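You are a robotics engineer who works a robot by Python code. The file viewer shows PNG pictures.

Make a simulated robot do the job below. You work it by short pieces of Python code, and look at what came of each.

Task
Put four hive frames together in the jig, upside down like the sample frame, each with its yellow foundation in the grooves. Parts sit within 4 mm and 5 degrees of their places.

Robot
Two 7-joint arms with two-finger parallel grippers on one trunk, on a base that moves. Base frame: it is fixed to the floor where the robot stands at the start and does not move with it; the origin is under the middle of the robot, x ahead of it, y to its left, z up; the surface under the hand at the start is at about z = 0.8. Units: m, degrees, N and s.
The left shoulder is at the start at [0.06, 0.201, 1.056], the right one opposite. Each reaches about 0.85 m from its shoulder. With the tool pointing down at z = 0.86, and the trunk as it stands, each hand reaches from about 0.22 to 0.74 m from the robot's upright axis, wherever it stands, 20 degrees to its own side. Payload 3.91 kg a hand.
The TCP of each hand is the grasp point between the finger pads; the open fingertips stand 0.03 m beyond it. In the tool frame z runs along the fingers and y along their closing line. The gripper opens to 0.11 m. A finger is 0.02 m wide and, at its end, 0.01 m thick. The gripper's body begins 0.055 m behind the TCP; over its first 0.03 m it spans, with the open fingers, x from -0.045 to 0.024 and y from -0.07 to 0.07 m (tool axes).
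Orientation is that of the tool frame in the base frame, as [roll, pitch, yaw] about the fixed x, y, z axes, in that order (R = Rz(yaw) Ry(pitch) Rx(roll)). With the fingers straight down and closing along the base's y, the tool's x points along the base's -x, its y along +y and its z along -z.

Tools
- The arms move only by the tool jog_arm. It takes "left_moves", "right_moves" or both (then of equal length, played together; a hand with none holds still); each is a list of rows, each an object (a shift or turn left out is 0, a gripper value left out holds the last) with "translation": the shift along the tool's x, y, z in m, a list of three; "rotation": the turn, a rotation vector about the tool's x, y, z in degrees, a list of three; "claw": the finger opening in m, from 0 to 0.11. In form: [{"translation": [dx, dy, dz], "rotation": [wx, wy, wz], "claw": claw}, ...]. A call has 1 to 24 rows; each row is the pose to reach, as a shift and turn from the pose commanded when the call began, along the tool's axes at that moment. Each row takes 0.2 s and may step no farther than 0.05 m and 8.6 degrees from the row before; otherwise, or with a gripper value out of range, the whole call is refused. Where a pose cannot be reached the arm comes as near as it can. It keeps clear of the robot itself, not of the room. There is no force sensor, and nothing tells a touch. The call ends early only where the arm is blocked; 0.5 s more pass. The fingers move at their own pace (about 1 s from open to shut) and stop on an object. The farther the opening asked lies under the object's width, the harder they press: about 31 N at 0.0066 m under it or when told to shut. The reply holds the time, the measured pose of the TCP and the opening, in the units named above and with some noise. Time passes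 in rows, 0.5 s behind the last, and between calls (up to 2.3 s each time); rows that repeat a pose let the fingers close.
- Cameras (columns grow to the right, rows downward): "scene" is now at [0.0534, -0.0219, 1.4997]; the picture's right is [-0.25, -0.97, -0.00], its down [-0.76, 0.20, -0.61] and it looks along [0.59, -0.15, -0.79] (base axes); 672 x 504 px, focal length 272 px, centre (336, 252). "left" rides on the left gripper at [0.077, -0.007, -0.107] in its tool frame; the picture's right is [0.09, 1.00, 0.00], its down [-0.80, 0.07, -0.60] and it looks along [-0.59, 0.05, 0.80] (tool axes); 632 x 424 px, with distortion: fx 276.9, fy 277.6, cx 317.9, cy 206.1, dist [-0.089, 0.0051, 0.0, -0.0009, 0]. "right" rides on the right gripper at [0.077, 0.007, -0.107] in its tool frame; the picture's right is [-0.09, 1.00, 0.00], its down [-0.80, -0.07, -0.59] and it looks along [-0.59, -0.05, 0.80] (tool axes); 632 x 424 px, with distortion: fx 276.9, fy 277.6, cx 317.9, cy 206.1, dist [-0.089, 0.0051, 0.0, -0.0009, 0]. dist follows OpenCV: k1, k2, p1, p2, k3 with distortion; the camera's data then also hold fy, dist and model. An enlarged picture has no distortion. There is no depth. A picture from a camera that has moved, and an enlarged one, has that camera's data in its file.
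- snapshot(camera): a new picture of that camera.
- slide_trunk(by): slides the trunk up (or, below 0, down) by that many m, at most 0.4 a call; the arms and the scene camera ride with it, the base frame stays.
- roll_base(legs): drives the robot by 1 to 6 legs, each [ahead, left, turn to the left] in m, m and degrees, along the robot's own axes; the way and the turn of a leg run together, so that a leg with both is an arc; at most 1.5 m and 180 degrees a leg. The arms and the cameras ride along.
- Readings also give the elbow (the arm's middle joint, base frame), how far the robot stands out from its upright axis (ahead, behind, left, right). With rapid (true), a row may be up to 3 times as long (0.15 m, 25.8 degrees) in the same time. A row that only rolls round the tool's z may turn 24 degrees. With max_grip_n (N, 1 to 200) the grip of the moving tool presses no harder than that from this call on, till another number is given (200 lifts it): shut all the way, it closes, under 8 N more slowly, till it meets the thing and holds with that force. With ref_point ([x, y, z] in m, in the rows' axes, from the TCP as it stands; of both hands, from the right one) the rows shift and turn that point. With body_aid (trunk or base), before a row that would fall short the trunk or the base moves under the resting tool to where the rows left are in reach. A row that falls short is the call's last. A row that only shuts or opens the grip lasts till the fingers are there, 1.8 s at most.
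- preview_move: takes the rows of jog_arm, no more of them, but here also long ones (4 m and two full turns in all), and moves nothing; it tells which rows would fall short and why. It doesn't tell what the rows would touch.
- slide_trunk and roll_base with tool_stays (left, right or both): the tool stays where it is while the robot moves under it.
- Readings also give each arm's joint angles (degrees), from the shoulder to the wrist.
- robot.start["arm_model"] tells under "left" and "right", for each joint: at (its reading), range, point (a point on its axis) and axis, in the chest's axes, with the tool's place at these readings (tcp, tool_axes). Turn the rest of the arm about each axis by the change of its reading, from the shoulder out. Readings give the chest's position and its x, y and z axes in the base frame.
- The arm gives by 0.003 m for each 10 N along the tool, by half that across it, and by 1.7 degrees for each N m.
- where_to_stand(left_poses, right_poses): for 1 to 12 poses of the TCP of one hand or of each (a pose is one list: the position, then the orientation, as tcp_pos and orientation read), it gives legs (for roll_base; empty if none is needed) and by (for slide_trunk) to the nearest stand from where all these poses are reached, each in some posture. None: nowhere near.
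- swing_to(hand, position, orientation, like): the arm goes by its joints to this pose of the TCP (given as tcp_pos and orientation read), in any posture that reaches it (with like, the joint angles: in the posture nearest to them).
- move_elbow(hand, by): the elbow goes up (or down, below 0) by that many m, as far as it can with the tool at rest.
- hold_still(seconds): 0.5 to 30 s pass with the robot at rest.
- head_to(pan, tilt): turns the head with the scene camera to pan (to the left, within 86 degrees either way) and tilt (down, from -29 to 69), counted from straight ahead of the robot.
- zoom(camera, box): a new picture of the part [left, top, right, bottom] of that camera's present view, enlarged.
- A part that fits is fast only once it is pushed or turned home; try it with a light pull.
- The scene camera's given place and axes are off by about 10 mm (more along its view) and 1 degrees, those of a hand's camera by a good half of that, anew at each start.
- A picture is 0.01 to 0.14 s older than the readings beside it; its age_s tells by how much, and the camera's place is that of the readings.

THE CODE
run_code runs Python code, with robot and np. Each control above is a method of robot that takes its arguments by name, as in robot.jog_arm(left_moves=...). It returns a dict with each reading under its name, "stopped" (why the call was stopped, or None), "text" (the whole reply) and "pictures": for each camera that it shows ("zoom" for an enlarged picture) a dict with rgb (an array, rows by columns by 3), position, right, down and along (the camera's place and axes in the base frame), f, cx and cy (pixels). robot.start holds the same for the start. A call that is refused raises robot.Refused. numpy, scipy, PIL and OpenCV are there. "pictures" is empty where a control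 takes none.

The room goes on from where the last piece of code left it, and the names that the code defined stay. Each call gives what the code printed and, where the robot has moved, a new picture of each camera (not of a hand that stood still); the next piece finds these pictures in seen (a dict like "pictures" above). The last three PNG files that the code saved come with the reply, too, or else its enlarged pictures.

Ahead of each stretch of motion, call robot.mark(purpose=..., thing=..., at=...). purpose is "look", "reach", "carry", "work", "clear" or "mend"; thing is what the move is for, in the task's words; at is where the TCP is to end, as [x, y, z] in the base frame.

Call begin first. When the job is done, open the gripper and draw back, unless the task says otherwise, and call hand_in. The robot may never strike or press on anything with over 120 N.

Request:
begin()

```text
The code runs in /workdir/runs/start0.
time_s: 0.0
left_tcp_pos: [0.3733, 0.0474, 1.1217]
left_orientation: [179.9, -0.1, 180.0]
left_width: 0.1103
left_joint angles: [-35.0, 17.9, 2.6, 94.5, -16.8, 80.6, 42.3]
left_elbow: [0.1451, 0.2542, 1.379]
right_tcp_pos: [0.3545, -0.2696, 1.1389]
right_orientation: [-180.0, 0.0, 180.0]
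right_width: 0.1102
right_joint angles: [10.6, -2.4, 16.8, 100.2, -19.3, 84.7, 8.4]
right_elbow: [0.0454, -0.315, 1.3745]
trunk travel left (down, up): [-0.5, 0.09]
robot x, y, heading: [-0.0021, 0.0001, 0.3]
stands out: [0.427, 0.287, 0.326, 0.38]
chest position: [0.0019, -0.0009, 1.0554]
chest axes: [[1.0, 0.0, -0.0012], [0.0, 1.0, 0.0005], [0.0012, -0.0005, 1.0]]
head pan, tilt: [-14.6, 52.1]
at 0 s; pictures: scene, right, left
```

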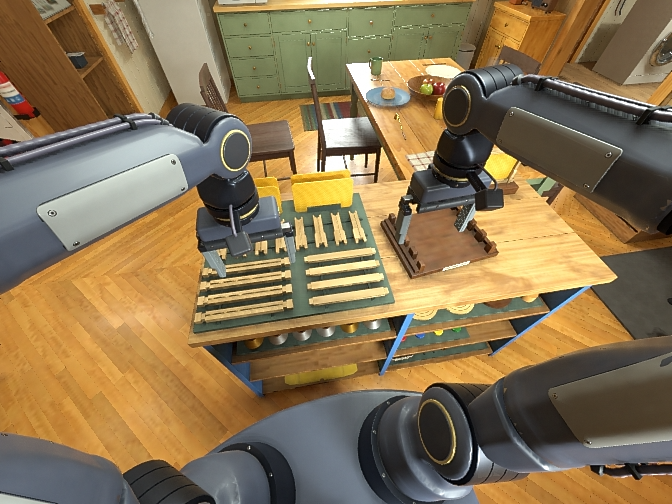

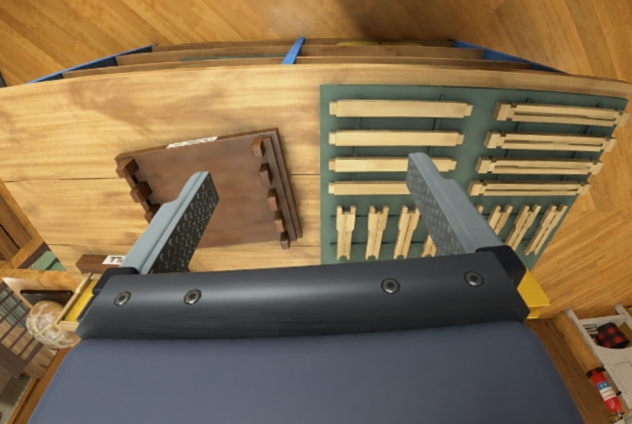

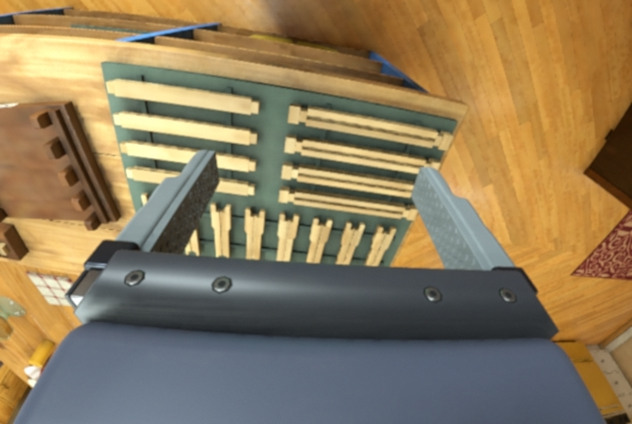

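```python
import json
from PIL import Image
print({k:v for k,v in robot.start.items() if k not in('pictures','text')})
for k,p in robot.start['pictures'].items(): print(k,{a:b for a,b in p.items() if a!='rgb'})
def sv(p,n): Image.fromarray(np.asarray(p['rgb']).astype('uint8')).save(n)
z1=robot.zoom(camera='scene',box=[185,165,405,335])['pictures']['zoom']; sv(z1,'z1.png')
z2=robot.zoom(camera='scene',box=[370,140,550,290])['pictures']['zoom']; sv(z2,'z2.png')
print(z1['rgb'].shape,{a:b for a,b in z1.items() if a!='rgb'})
```

```text
{'stopped': None, 'time_s': 0.0, 'left_tcp_pos': [0.3733, 0.0474, 1.1217], 'left_orientation': [179.9, -0.1, 180.0], 'left_width': 0.1103, 'left_joint angles': [-35.0, 17.9, 2.6, 94.5, -16.8, 80.6, 42.3], 'left_elbow': [0.1451, 0.2542, 1.379], 'right_tcp_pos': [0.3545, -0.2696, 1.1389], 'right_orientation': [-180.0, 0.0, 180.0], 'right_width': 0.1102, 'right_joint angles': [10.6, -2.4, 16.8, 100.2, -19.3, 84.7, 8.4], 'right_elbow': [0.0454, -0.315, 1.3745], 'trunk travel left (down, up)': [-0.5, 0.09], 'robot x, y, heading': [-0.0021, 0.0001, 0.3], 'stands out': [0.427, 0.287, 0.326, 0.38], 'chest position': [0.0019, -0.0009, 1.0554], 'chest axes': [[1.0, 0.0, -0.0012], [0.0, 1.0, 0.0005], [0.0012, -0.0005, 1.0]], 'head pan, tilt': [-14.6, 52.1], 'arm_model': {'left': {'at': [-35.04, 17.91, 2.63, 94.46, -16.8, 80.63, 42.28], 'range': [[-129.0, 129.0], [-84.0, 118.0], [-147.0, 147.0], [2.0, 152.0], [-164.0, 164.0], [-115.0, 115.0], [-172.0, 172.0]], 'point': [[0.0589, 0.1466, -0.151], [0.0588, 0.2019, 0.0002], [0.0842, 0.2182, 0.097], [0.1435, 0.2563, 0.3229], [0.2164, 0.19, 0.3068], [0.3713, 0.0491, 0.2725], [0.3714, 0.0491, 0.2025]], 'axis': [[-0.0011, 0.3433, 0.9392], [0.5745, 0.769, -0.2804], [-0.2507, -0.1608, -0.9546], [0.6097, 0.7398,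 -0.2847], [-0.7302, 0.6639, 0.1613], [0.6728, 0.7399, 0.0005], [-0.0014, 0.0006, 1.0]], 'slides': [False, False, False, False, False, False, False], 'tcp': [0.3716, 0.049, 0.0675], 'tool_axes': [[-1.0, 0.0, -0.0014], [0.0, 1.0, -0.0006], [0.0014, -0.0006, -1.0]]}, 'right': {'at': [10.57, -2.38, 16.78, 100.19, -19.31, 84.65, 8.44], 'range': [[-129.0, 129.0], [-84.0, 118.0], [-147.0, 147.0], [2.0, 152.0], [-164.0, 164.0], [-115.0, 115.0], [-172.0, 172.0]], 'point': [[0.0589, -0.1458, -0.1508], [0.0588, -0.2009, 0.0004], [0.0545, -0.2349, 0.0958], [0.0446, -0.3142, 0.3185], [0.143, -0.2996, 0.3093], [0.3519, -0.2686, 0.2898], [0.352, -0.2686, 0.2198]], 'axis': [[0.0011, 0.3425, -0.9395], [0.183, 0.9236, 0.3369], [-0.0418, -0.335, 0.9413], [-0.1084, 0.9381, 0.3291], [0.985, 0.1461, -0.0921], [-0.1468, 0.9892, -0.0003], [0.0011, -0.0001, -1.0]], 'slides': [False, False, False, False, False, False, False], 'tcp': [0.3522, -0.2686, 0.0848], 'tool_axes': [[-1.0, 0.0, -0.0011], [0.0, 1.0, -0.0001], [0.0011, -0.0001, -1.0]]}}}
scene {'position': array([ 0.0534, -0.0219,  1.4997]), 'right': array([-2.518e-01, -9.678e-01, -2.000e-04]), 'down': array([-0.7641,  0.1989, -0.6136]), 'along': array([ 0.5939, -0.1544, -0.7896]), 'f': 271.5, 'cx': 336.0, 'cy': 252.0, 'age_s': 0.08}
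right {'position': array([ 0.278 , -0.2626,  1.2476]), 'right': array([ 8.610e-02,  9.963e-01, -3.000e-04]), 'down': array([ 0.8009, -0.069 ,  0.5947]), 'along': array([ 0.5925, -0.0515, -0.8039]), 'f': 276.9, 'cx': 317.9, 'cy': 206.1, 'fy': 277.6, 'dist': array([-0.089 ,  0.0051,  0.    , -0.0009,  0.    ]), 'model': 'radial', 'age_s': 0.073}
left {'position': array([0.2972, 0.0417, 1.2273]), 'right': array([-0.0882,  0.9961,  0.0013]), 'down': array([0.8011, 0.0702, 0.5944]), 'along': array([ 0.592 ,  0.0536, -0.8042]), 'f': 276.9, 'cx': 317.9, 'cy': 206.1, 'fy': 277.6, 'dist': array([-0.089 ,  0.0051,  0.    , -0.0009,  0.    ]), 'model': 'radial', 'age_s': 0.08}
(504, 672, 3) {'position': array([ 0.0534, -0.0219,  1.4997]), 'right': array([-2.518e-01, -9.678e-01, -2.000e-04]), 'down': array([-0.7641,  0.1989, -0.6136]), 'along': array([ 0.5939, -0.1544, -0.7896]), 'f': 804.9, 'cx': 457.6, 'cy': 257.9, 'age_s': 0.08}
at 0 s; pictures: z1.png, z2.png
```

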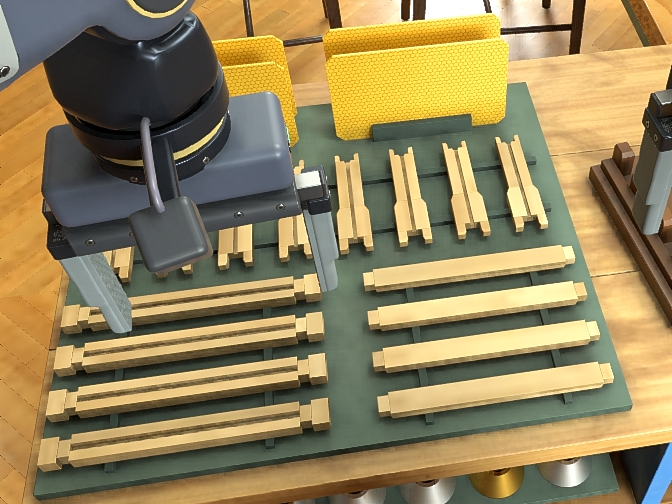

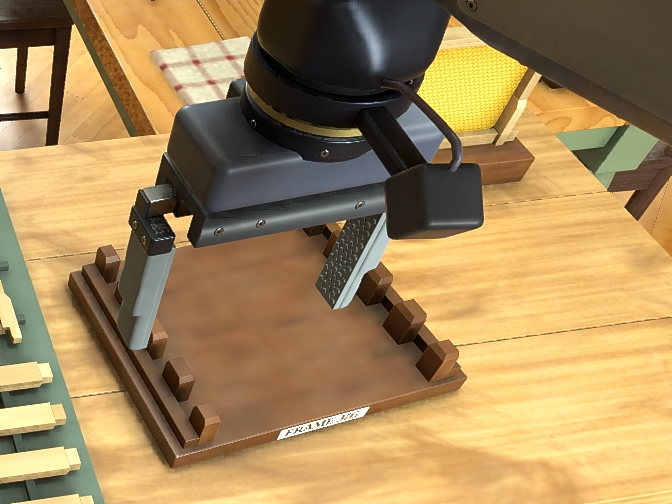

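```python
def Z(cam,box,name):
    p=robot.zoom(camera=cam,box=box)['pictures']['zoom']; sv(p,name); return p
za=Z('right',[100,115,320,265],'a.png')
zb=Z('right',[0,230,160,350],'b.png')
zc=Z('scene',[440,130,540,205],'c.png')
```

```text
at 0 s; pictures: a.png, b.png, c.png
```

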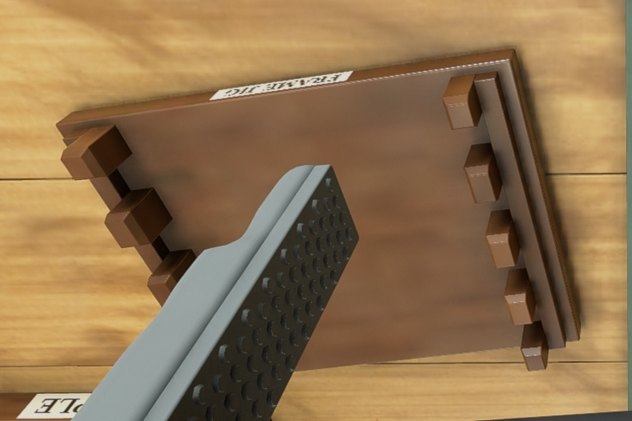

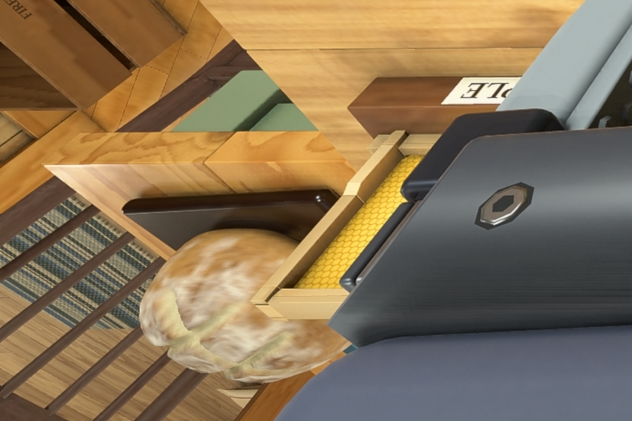

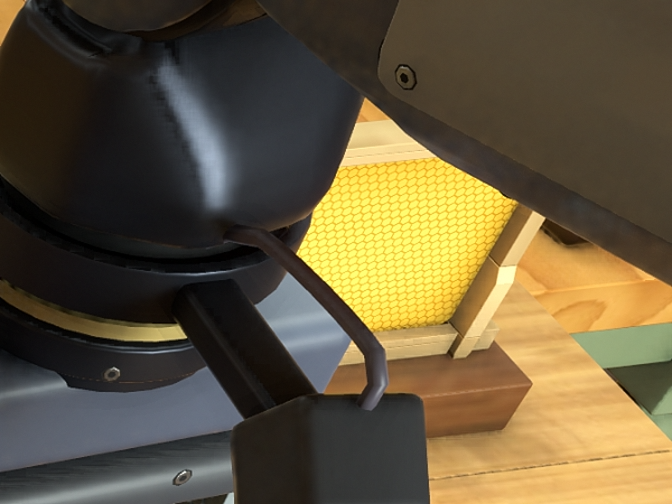

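```python
zd=Z('scene',[290,195,380,262],'d.png')
ze=Z('scene',[260,245,350,325],'e.png')
zf=Z('right',[320,170,480,275],'f.png')
```

```text
at 0 s; pictures: d.png, e.png, f.png
```

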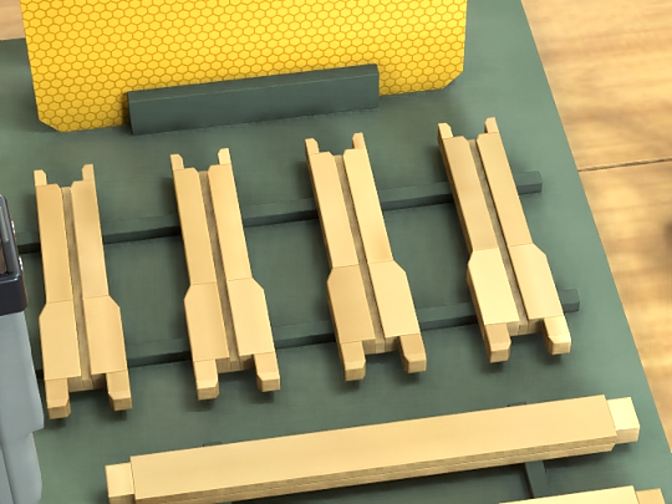

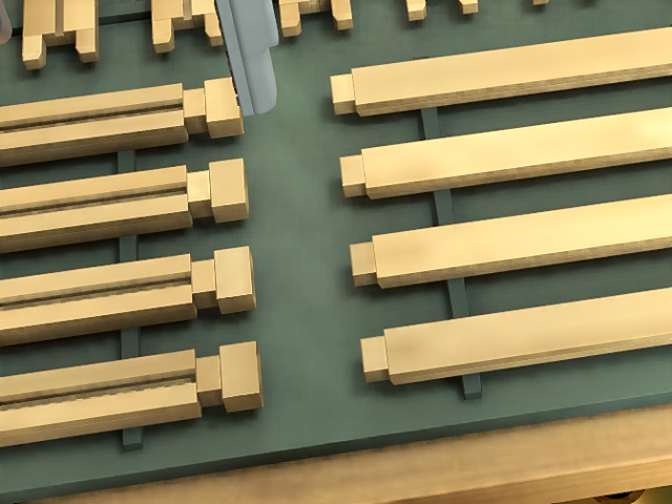

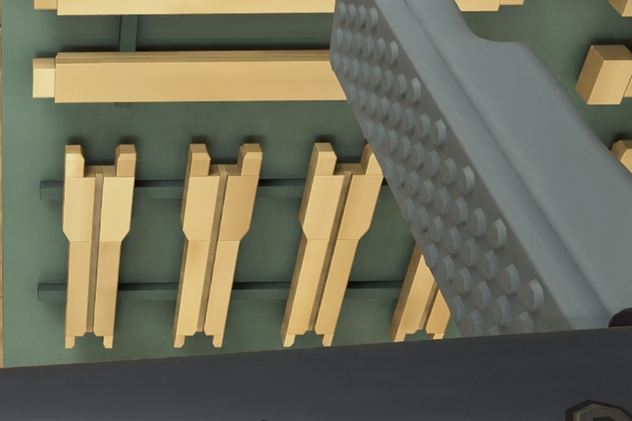

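```python
import cv2, pickle, os, time
from scipy.spatial.transform import Rotation as Rot
def cam(p):
    return dict(o=np.array(p['position'],float),R=np.array([p['right'],p['down'],p['along']],float).T,f=p['f'],fy=p.get('fy',p['f']),cx=p['cx'],cy=p['cy'],dist=p.get('dist',None))
def ray(p,uv):
    c=cam(p); uv=np.atleast_2d(np.array(uv,float))
    if c['dist'] is not None:
        K=np.array([[c['f'],0,c['cx']],[0,c['fy'],c['cy']],[0,0,1]])
        n=cv2.undistortPointsIter(uv.reshape(-1,1,2),K,np.array(c['dist']),None,None,(3,50,1e-9)).reshape(-1,2)
    else: n=np.c_[(uv[:,0]-c['cx'])/c['f'],(uv[:,1]-c['cy'])/c['fy']]
    d=np.c_[n,np.ones(len(n))]@c['R'].T
    return c['o'],d/np.linalg.norm(d,axis=1)[:,None]
def onz(p,uv,z):
    o,d=ray(p,uv); return o+d*((z-o[2])/d[:,2])[:,None]
def proj(p,X):
    c=cam(p); X=np.atleast_2d(np.array(X,float)); q=(X-c['o'])@c['R']; n=q[:,:2]/q[:,2:]
    if c['dist'] is not None:
        k1,k2,p1,p2,k3=c['dist']; x,y=n.T; r2=x*x+y*y; g=1+k1*r2+k2*r2*r2+k3*r2**3
        n=np.c_[x*g+2*p1*x*y+p2*(r2+2*x*x),y*g+p1*(r2+2*y*y)+2*p2*x*y]
    return np.c_[n[:,0]*c['f']+c['cx'],n[:,1]*c['fy']+c['cy']]
def tri(obs):
    A=np.zeros((3,3));b=np.zeros(3);L=[]
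    for p,uv in obs:
        o,d=ray(p,uv);d=d[0];M=np.eye(3)-np.outer(d,d);A+=M;b+=M@o;L.append((o,M))
    X=np.linalg.solve(A,b); return X,[np.linalg.norm(M@(X-o)) for o,M in L]
t=time.time()
p=robot.zoom(camera='right',box=[320,170,425,240])['pictures']['zoom'];print(time.time()-t,p['rgb'].shape,{a:b for a,b in p.items() if a!='rgb'})
print({a:b for a,b in zb.items() if a!='rgb'})
print({a:b for a,b in zc.items() if a!='rgb'})
print(os.listdir('.'))
```

```text
1.4101641178131104 (421, 632, 3) {'position': array([ 0.278 , -0.2626,  1.2476]), 'right': array([ 8.610e-02,  9.963e-01, -3.000e-04]), 'down': array([ 0.8009, -0.069 ,  0.5947]), 'along': array([ 0.5925, -0.0515, -0.8039]), 'f': 1638.3, 'cx': -12.5, 'cy': 217.0, 'age_s': 0.073}
{'position': array([ 0.278 , -0.2626,  1.2476]), 'right': array([ 8.610e-02,  9.963e-01, -3.000e-04]), 'down': array([ 0.8009, -0.069 ,  0.5947]), 'along': array([ 0.5925, -0.0515, -0.8039]), 'f': 777.8, 'cx': 1086.5, 'cy': -69.2, 'age_s': 0.073}
{'position': array([ 0.0534, -0.0219,  1.4997]), 'right': array([-2.518e-01, -9.678e-01, -2.000e-04]), 'down': array([-0.7641,  0.1989, -0.6136]), 'along': array([ 0.5939, -0.1544, -0.7896]), 'f': 1824.4, 'cx': -698.9, 'cy': 819.8, 'age_s': 0.08}
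['now.json', '.link', '.new', 'a.png', '.mark', 'c.png', '.shown', 'z1.png', 'd.png', 'e.png', 'printed.txt', 'pics', 'z2.png', 'f.png', 'b.png']
at 0 s; pictures: 010_zoom.png
```

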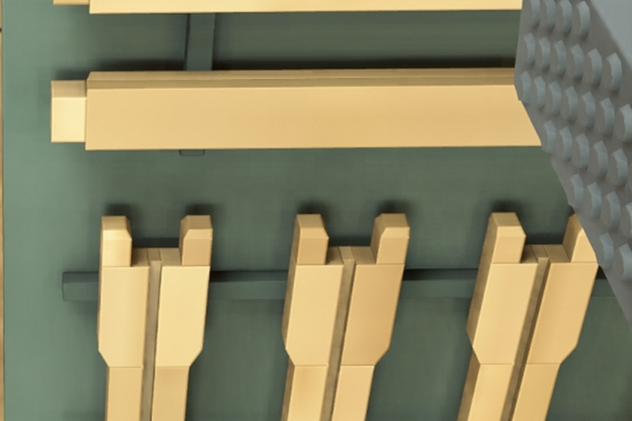

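```python
def tiles(camn,box,mag=5.0):
    W,H=(672,504) if camn=='scene' else (632,424)
    w,h=W/mag,H/mag
    nx=max(1,int(np.ceil((box[2]-box[0]-w)/(w*0.9)))+1); ny=max(1,int(np.ceil((box[3]-box[1]-h)/(h*0.9)))+1)
    out=[]
    for y in np.linspace(box[1],max(box[1],box[3]-h),ny):
        for x in np.linspace(box[0],max(box[0],box[2]-w),nx):
            x=min(x,W-w);y=min(y,H-h)
            out.append(robot.zoom(camera=camn,box=[int(x),int(y),int(x+w),int(y+h)])['pictures']['zoom'])
    return out
def sample(ps,X,shape):
    img=np.zeros(shape+(3,),np.uint8); best=np.full(shape,-1.0)
    for p in ps:
        uv=proj(p,X).reshape(shape+(2,)).astype(np.float32)
        h,w=p['rgb'].shape[:2]
        m=np.minimum(np.minimum(uv[...,0],w-1-uv[...,0]),np.minimum(uv[...,1],h-1-uv[...,1]))
        im=cv2.remap(np.ascontiguousarray(p['rgb']).astype(np.uint8),uv[...,0]-0.5,uv[...,1]-0.5,cv2.INTER_CUBIC)
        k=(m>0)&(m>best); img[k]=im[k]; best[k]=m[k]
    return img
def ortho(ps,xr,yr,z,res=0.0005,name=None,grid=0.05):
    # up = +x, left = +y
    xs=np.arange(xr[1],xr[0],-res); ys=np.arange(yr[1],yr[0],-res)
    XX,YY=np.meshgrid(xs,ys,indexing='ij'); X=np.c_[XX.ravel(),YY.ravel(),np.full(XX.size,z)]
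    img=sample(ps,X,XX.shape)
    if name:
        im=img.copy()
        if grid:
            for x in np.arange(np.ceil(xr[0]/grid)*grid,xr[1],grid):
                r=int(round((xr[1]-x)/res)); cv2.line(im,(0,r),(12,r),(255,0,0),1); cv2.putText(im,'%.3f'%x,(14,r+4),0,0.4,(255,255,255),1)
                for y in np.arange(np.ceil(yr[0]/grid)*grid,yr[1],grid):
                    c=int(round((yr[1]-y)/res)); cv2.drawMarker(im,(c,r),(255,0,0),0,5,1)
            for y in np.arange(np.ceil(yr[0]/grid)*grid,yr[1],grid):
                c=int(round((yr[1]-y)/res)); cv2.line(im,(c,0),(c,12),(255,0,0),1); cv2.putText(im,'%.3f'%y,(c-18,24),0,0.4,(255,255,255),1)
        Image.fromarray(im).save(name)
    return img
S0=tiles('scene',[185,135,540,335],5)
R0=tiles('right',[40,80,630,300],4)
L0=tiles('left',[0,55,470,275],4)
ortho(S0,(0.28,0.85),(-0.65,0.35),0.82,0.0008,'oS.png');ortho(R0,(0.28,0.85),(-0.65,0.35),0.82,0.0008,'oR.png');ortho(L0,(0.28,0.85),(-0.65,0.35),0.82,0.0008,'oL.png')
print(len(S0),len(R0),len(L0))
```

```text
9 15 12
at 0 s; pictures: oS.png, oR.png, oL.png
```

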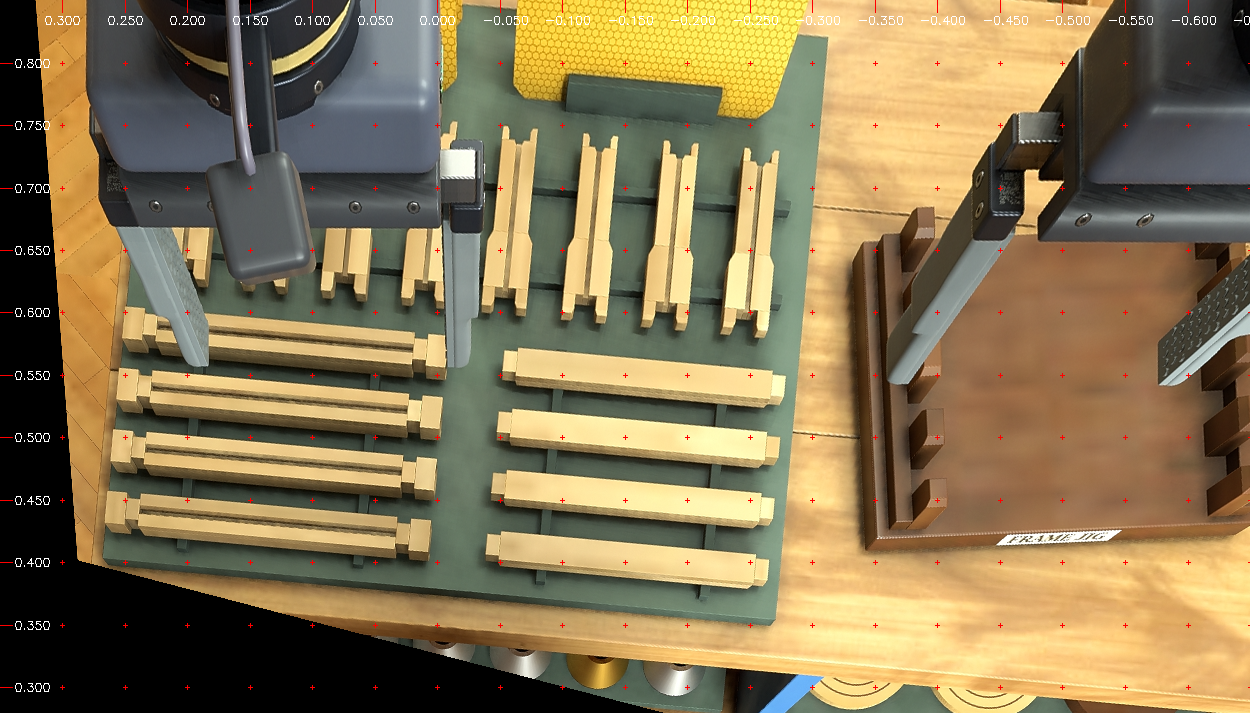

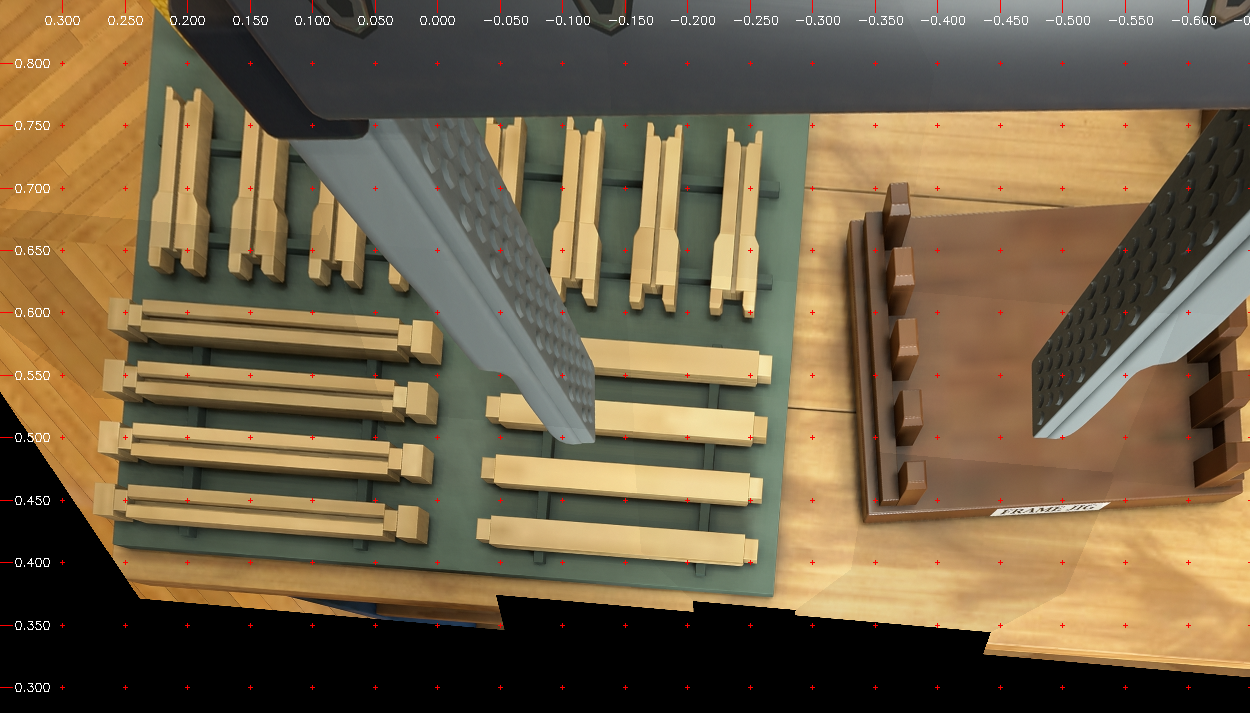

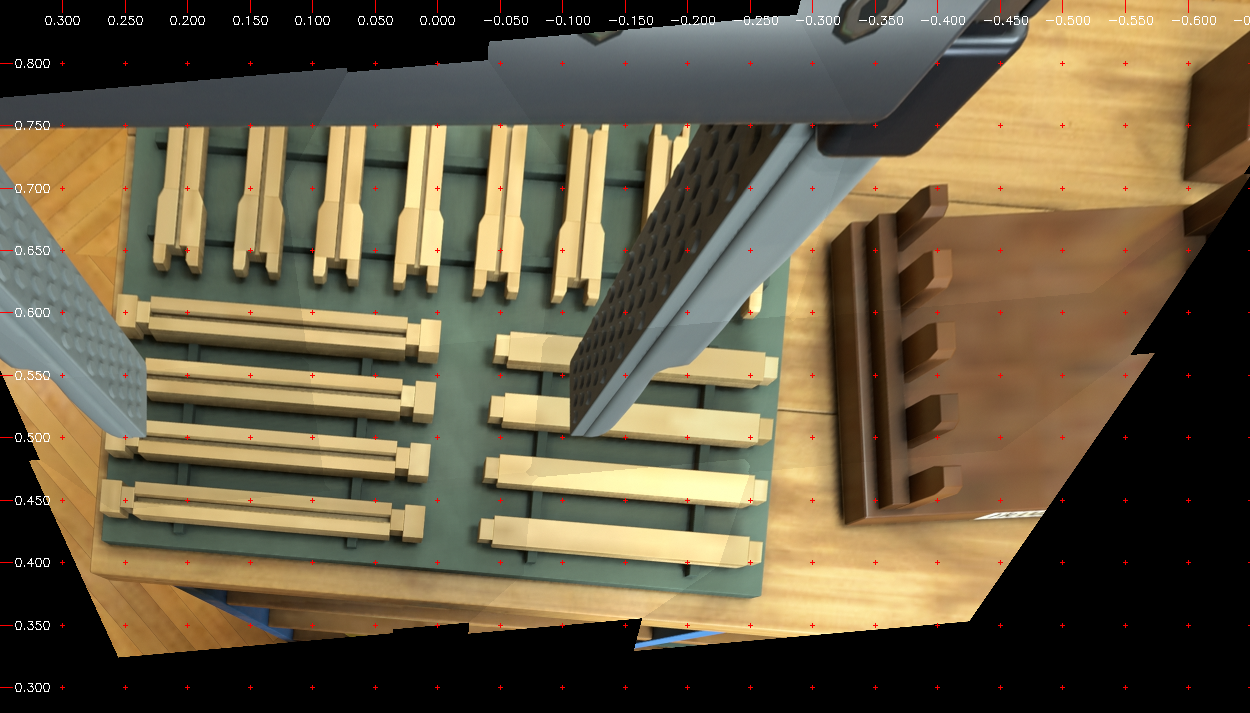

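```python
def T_of(pos,ori):
    T=np.eye(4);T[:3,:3]=Rot.from_euler('xyz',ori,degrees=True).as_matrix();T[:3,3]=pos;return T
def tp(T,X): X=np.atleast_2d(np.array(X,float)); return X@T[:3,:3].T+T[:3,3]
st=robot.start
TL0=T_of(st['left_tcp_pos'],st['left_orientation']);TR0=T_of(st['right_tcp_pos'],st['right_orientation'])
for h,T in(('left',TL0),('right',TR0)):
    c=cam(st['pictures'][h]); print(h,(c['o']-T[:3,3])@T[:3,:3],'\n',(T[:3,:3].T@c['R']).T)
def draw(p,segs,scale=1,col=(255,0,0),pts=None):
    im=np.ascontiguousarray(p['rgb']).astype(np.uint8).copy()
    if scale!=1: im=cv2.resize(im,None,fx=scale,fy=scale,interpolation=cv2.INTER_CUBIC)
    for a,b in segs:
        uv=proj(p,[a,b])*scale-0.5
        if np.abs(uv).max()<1e4: cv2.line(im,tuple(np.round(uv[0]*16).astype(int)),tuple(np.round(uv[1]*16).astype(int)),col,1,cv2.LINE_AA,4)
    return im
def fing(T,w):
    s=[]
    for sg in(-1,1):
        y=sg*w/2;y2=sg*(w/2+0.01)
        P=tp(T,[[0.01,y,-0.03],[0.01,y,0.03],[-0.01,y,0.03],[-0.01,y,-0.03],[0.01,y2,0.03],[0.01,y2,0.0]])
        s+=[(P[0],P[1]),(P[1],P[2]),(P[2],P[3]),(P[1],P[4]),(P[4],P[5])]
    return s
FR=[Z('right',[125,160,245,280],'t.png'),Z('right',[395,140,515,260],'t.png')]
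FL=[Z('left',[125,140,245,260],'t.png'),Z('left',[395,155,515,275],'t.png')]
Image.fromarray(np.hstack([draw(p,fing(TR0,0.11),1.5) for p in FR])).save('a.png')
Image.fromarray(np.hstack([draw(p,fing(TL0,0.11),1.5) for p in FL])).save('b.png')
os.remove('t.png')
print(FR[0]['rgb'].shape)
```

```text
left [ 0.07628419 -0.00551592 -0.10547681] 
 [[ 8.82021346e-02  9.96100483e-01  5.92463273e-04]
 [-8.00061357e-01  7.12397550e-02 -5.95673848e-01]
 [-5.93402691e-01  5.21981308e-02  8.03257867e-01]]
right [ 0.0765  0.007  -0.1087] 
 [[-8.610e-02  9.963e-01  3.000e-04]
 [-8.009e-01 -6.900e-02 -5.947e-01]
 [-5.925e-01 -5.150e-02  8.039e-01]]
(421, 632, 3)
at 0 s; pictures: a.png, b.png
```

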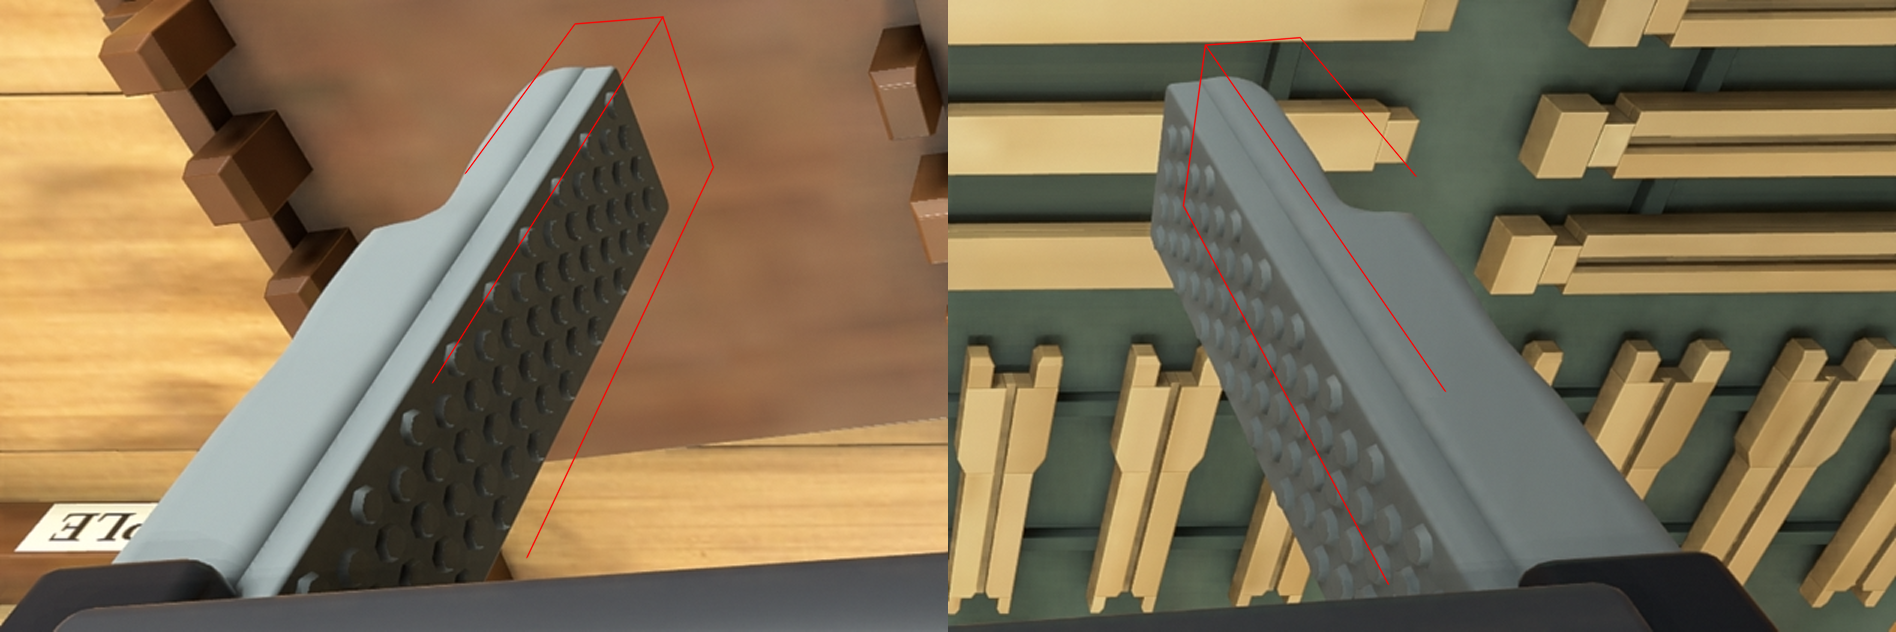

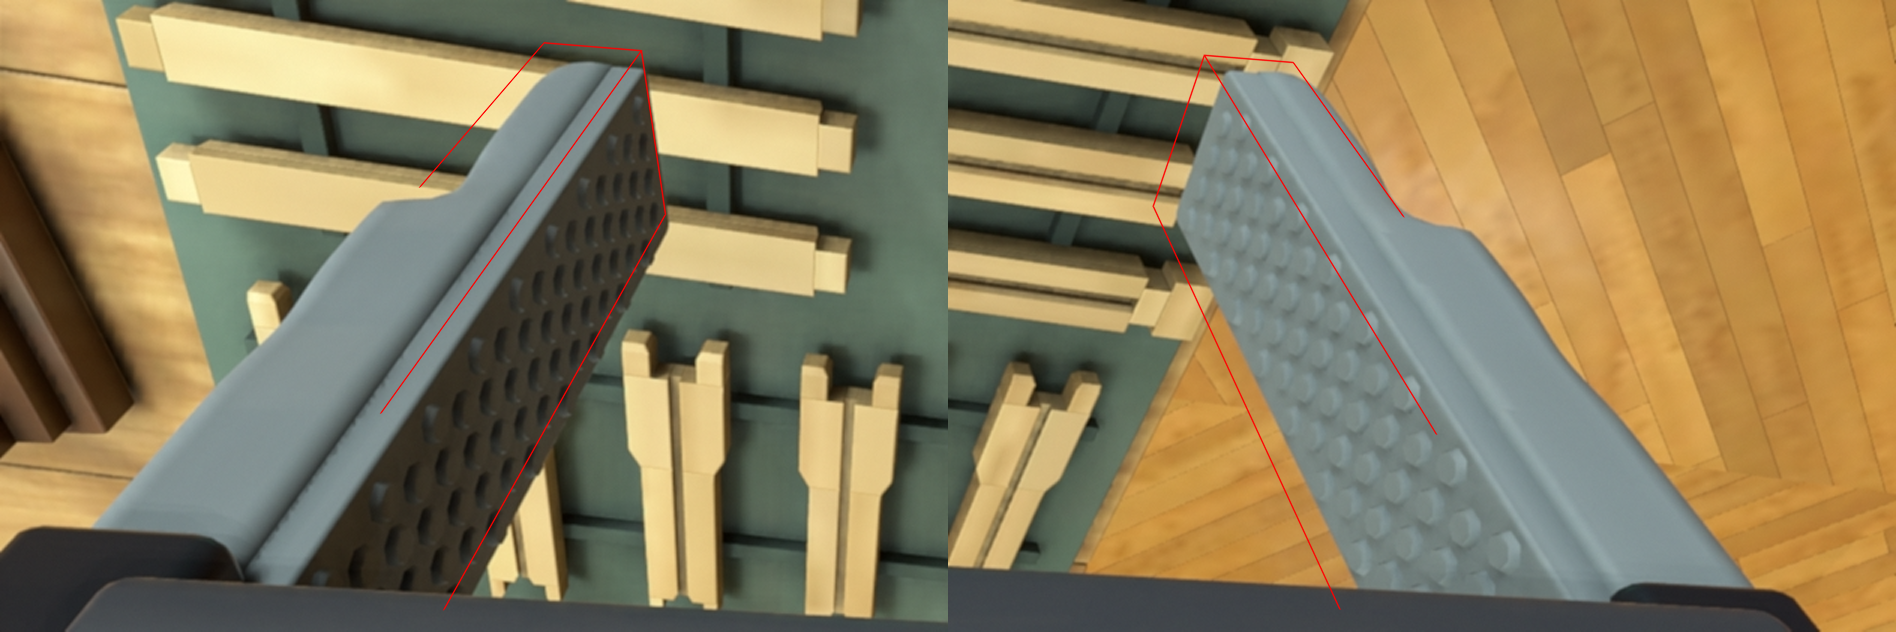

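```python
for i in range(4):
    r=robot.snapshot(camera='left'); p=r['pictures']['left']
    print({k:v for k,v in r.items() if k not in('pictures',)}, p['position'],p['right'],p['along'])
print(open('now.json').read()[:1500])
```

```text
{'stopped': None, 'text': 'taken', 'taken': ''} [0.2972 0.0417 1.2273] [-0.0882  0.9961  0.0013] [ 0.592   0.0536 -0.8042]
{'stopped': None, 'text': 'taken', 'taken': ''} [0.2972 0.0417 1.2273] [-0.0882  0.9961  0.0013] [ 0.592   0.0536 -0.8042]
{'stopped': None, 'text': 'taken', 'taken': ''} [0.2972 0.0417 1.2273] [-0.0882  0.9961  0.0013] [ 0.592   0.0536 -0.8042]
{'stopped': None, 'text': 'taken', 'taken': ''} [0.2972 0.0417 1.2273] [-0.0882  0.9961  0.0013] [ 0.592   0.0536 -0.8042]
{"scene": "pics/001_scene", "right": "pics/001_right", "left": "pics/001_left"}
at 0 s; pictures: none, as the robot has not moved
```

```python
def ZZ(camn,cx,cy,w,name=None,scale=1.6):
    W,H=(672,504) if camn=='scene' else (632,424)
    h=w*H/W
    p=robot.zoom(camera=camn,box=[int(cx-w/2),int(cy-h/2),int(cx+w/2),int(cy+h/2)])['pictures']['zoom']; p['cam']=camn
    if name: Image.fromarray(cv2.resize(np.ascontiguousarray(p['rgb']).astype(np.uint8),None,fx=scale,fy=scale,interpolation=cv2.INTER_CUBIC)).save(name)
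    return p
pa=ZZ('scene',352,228,56,'a.png'); pb=ZZ('right',360,232,90,'b.png'); pc=ZZ('scene',300,297,56,'c.png')
print(pa['f'],pb['f'])
```

```text
3257.9 1892.4
at 0 s; pictures: a.png, b.png, c.png
```

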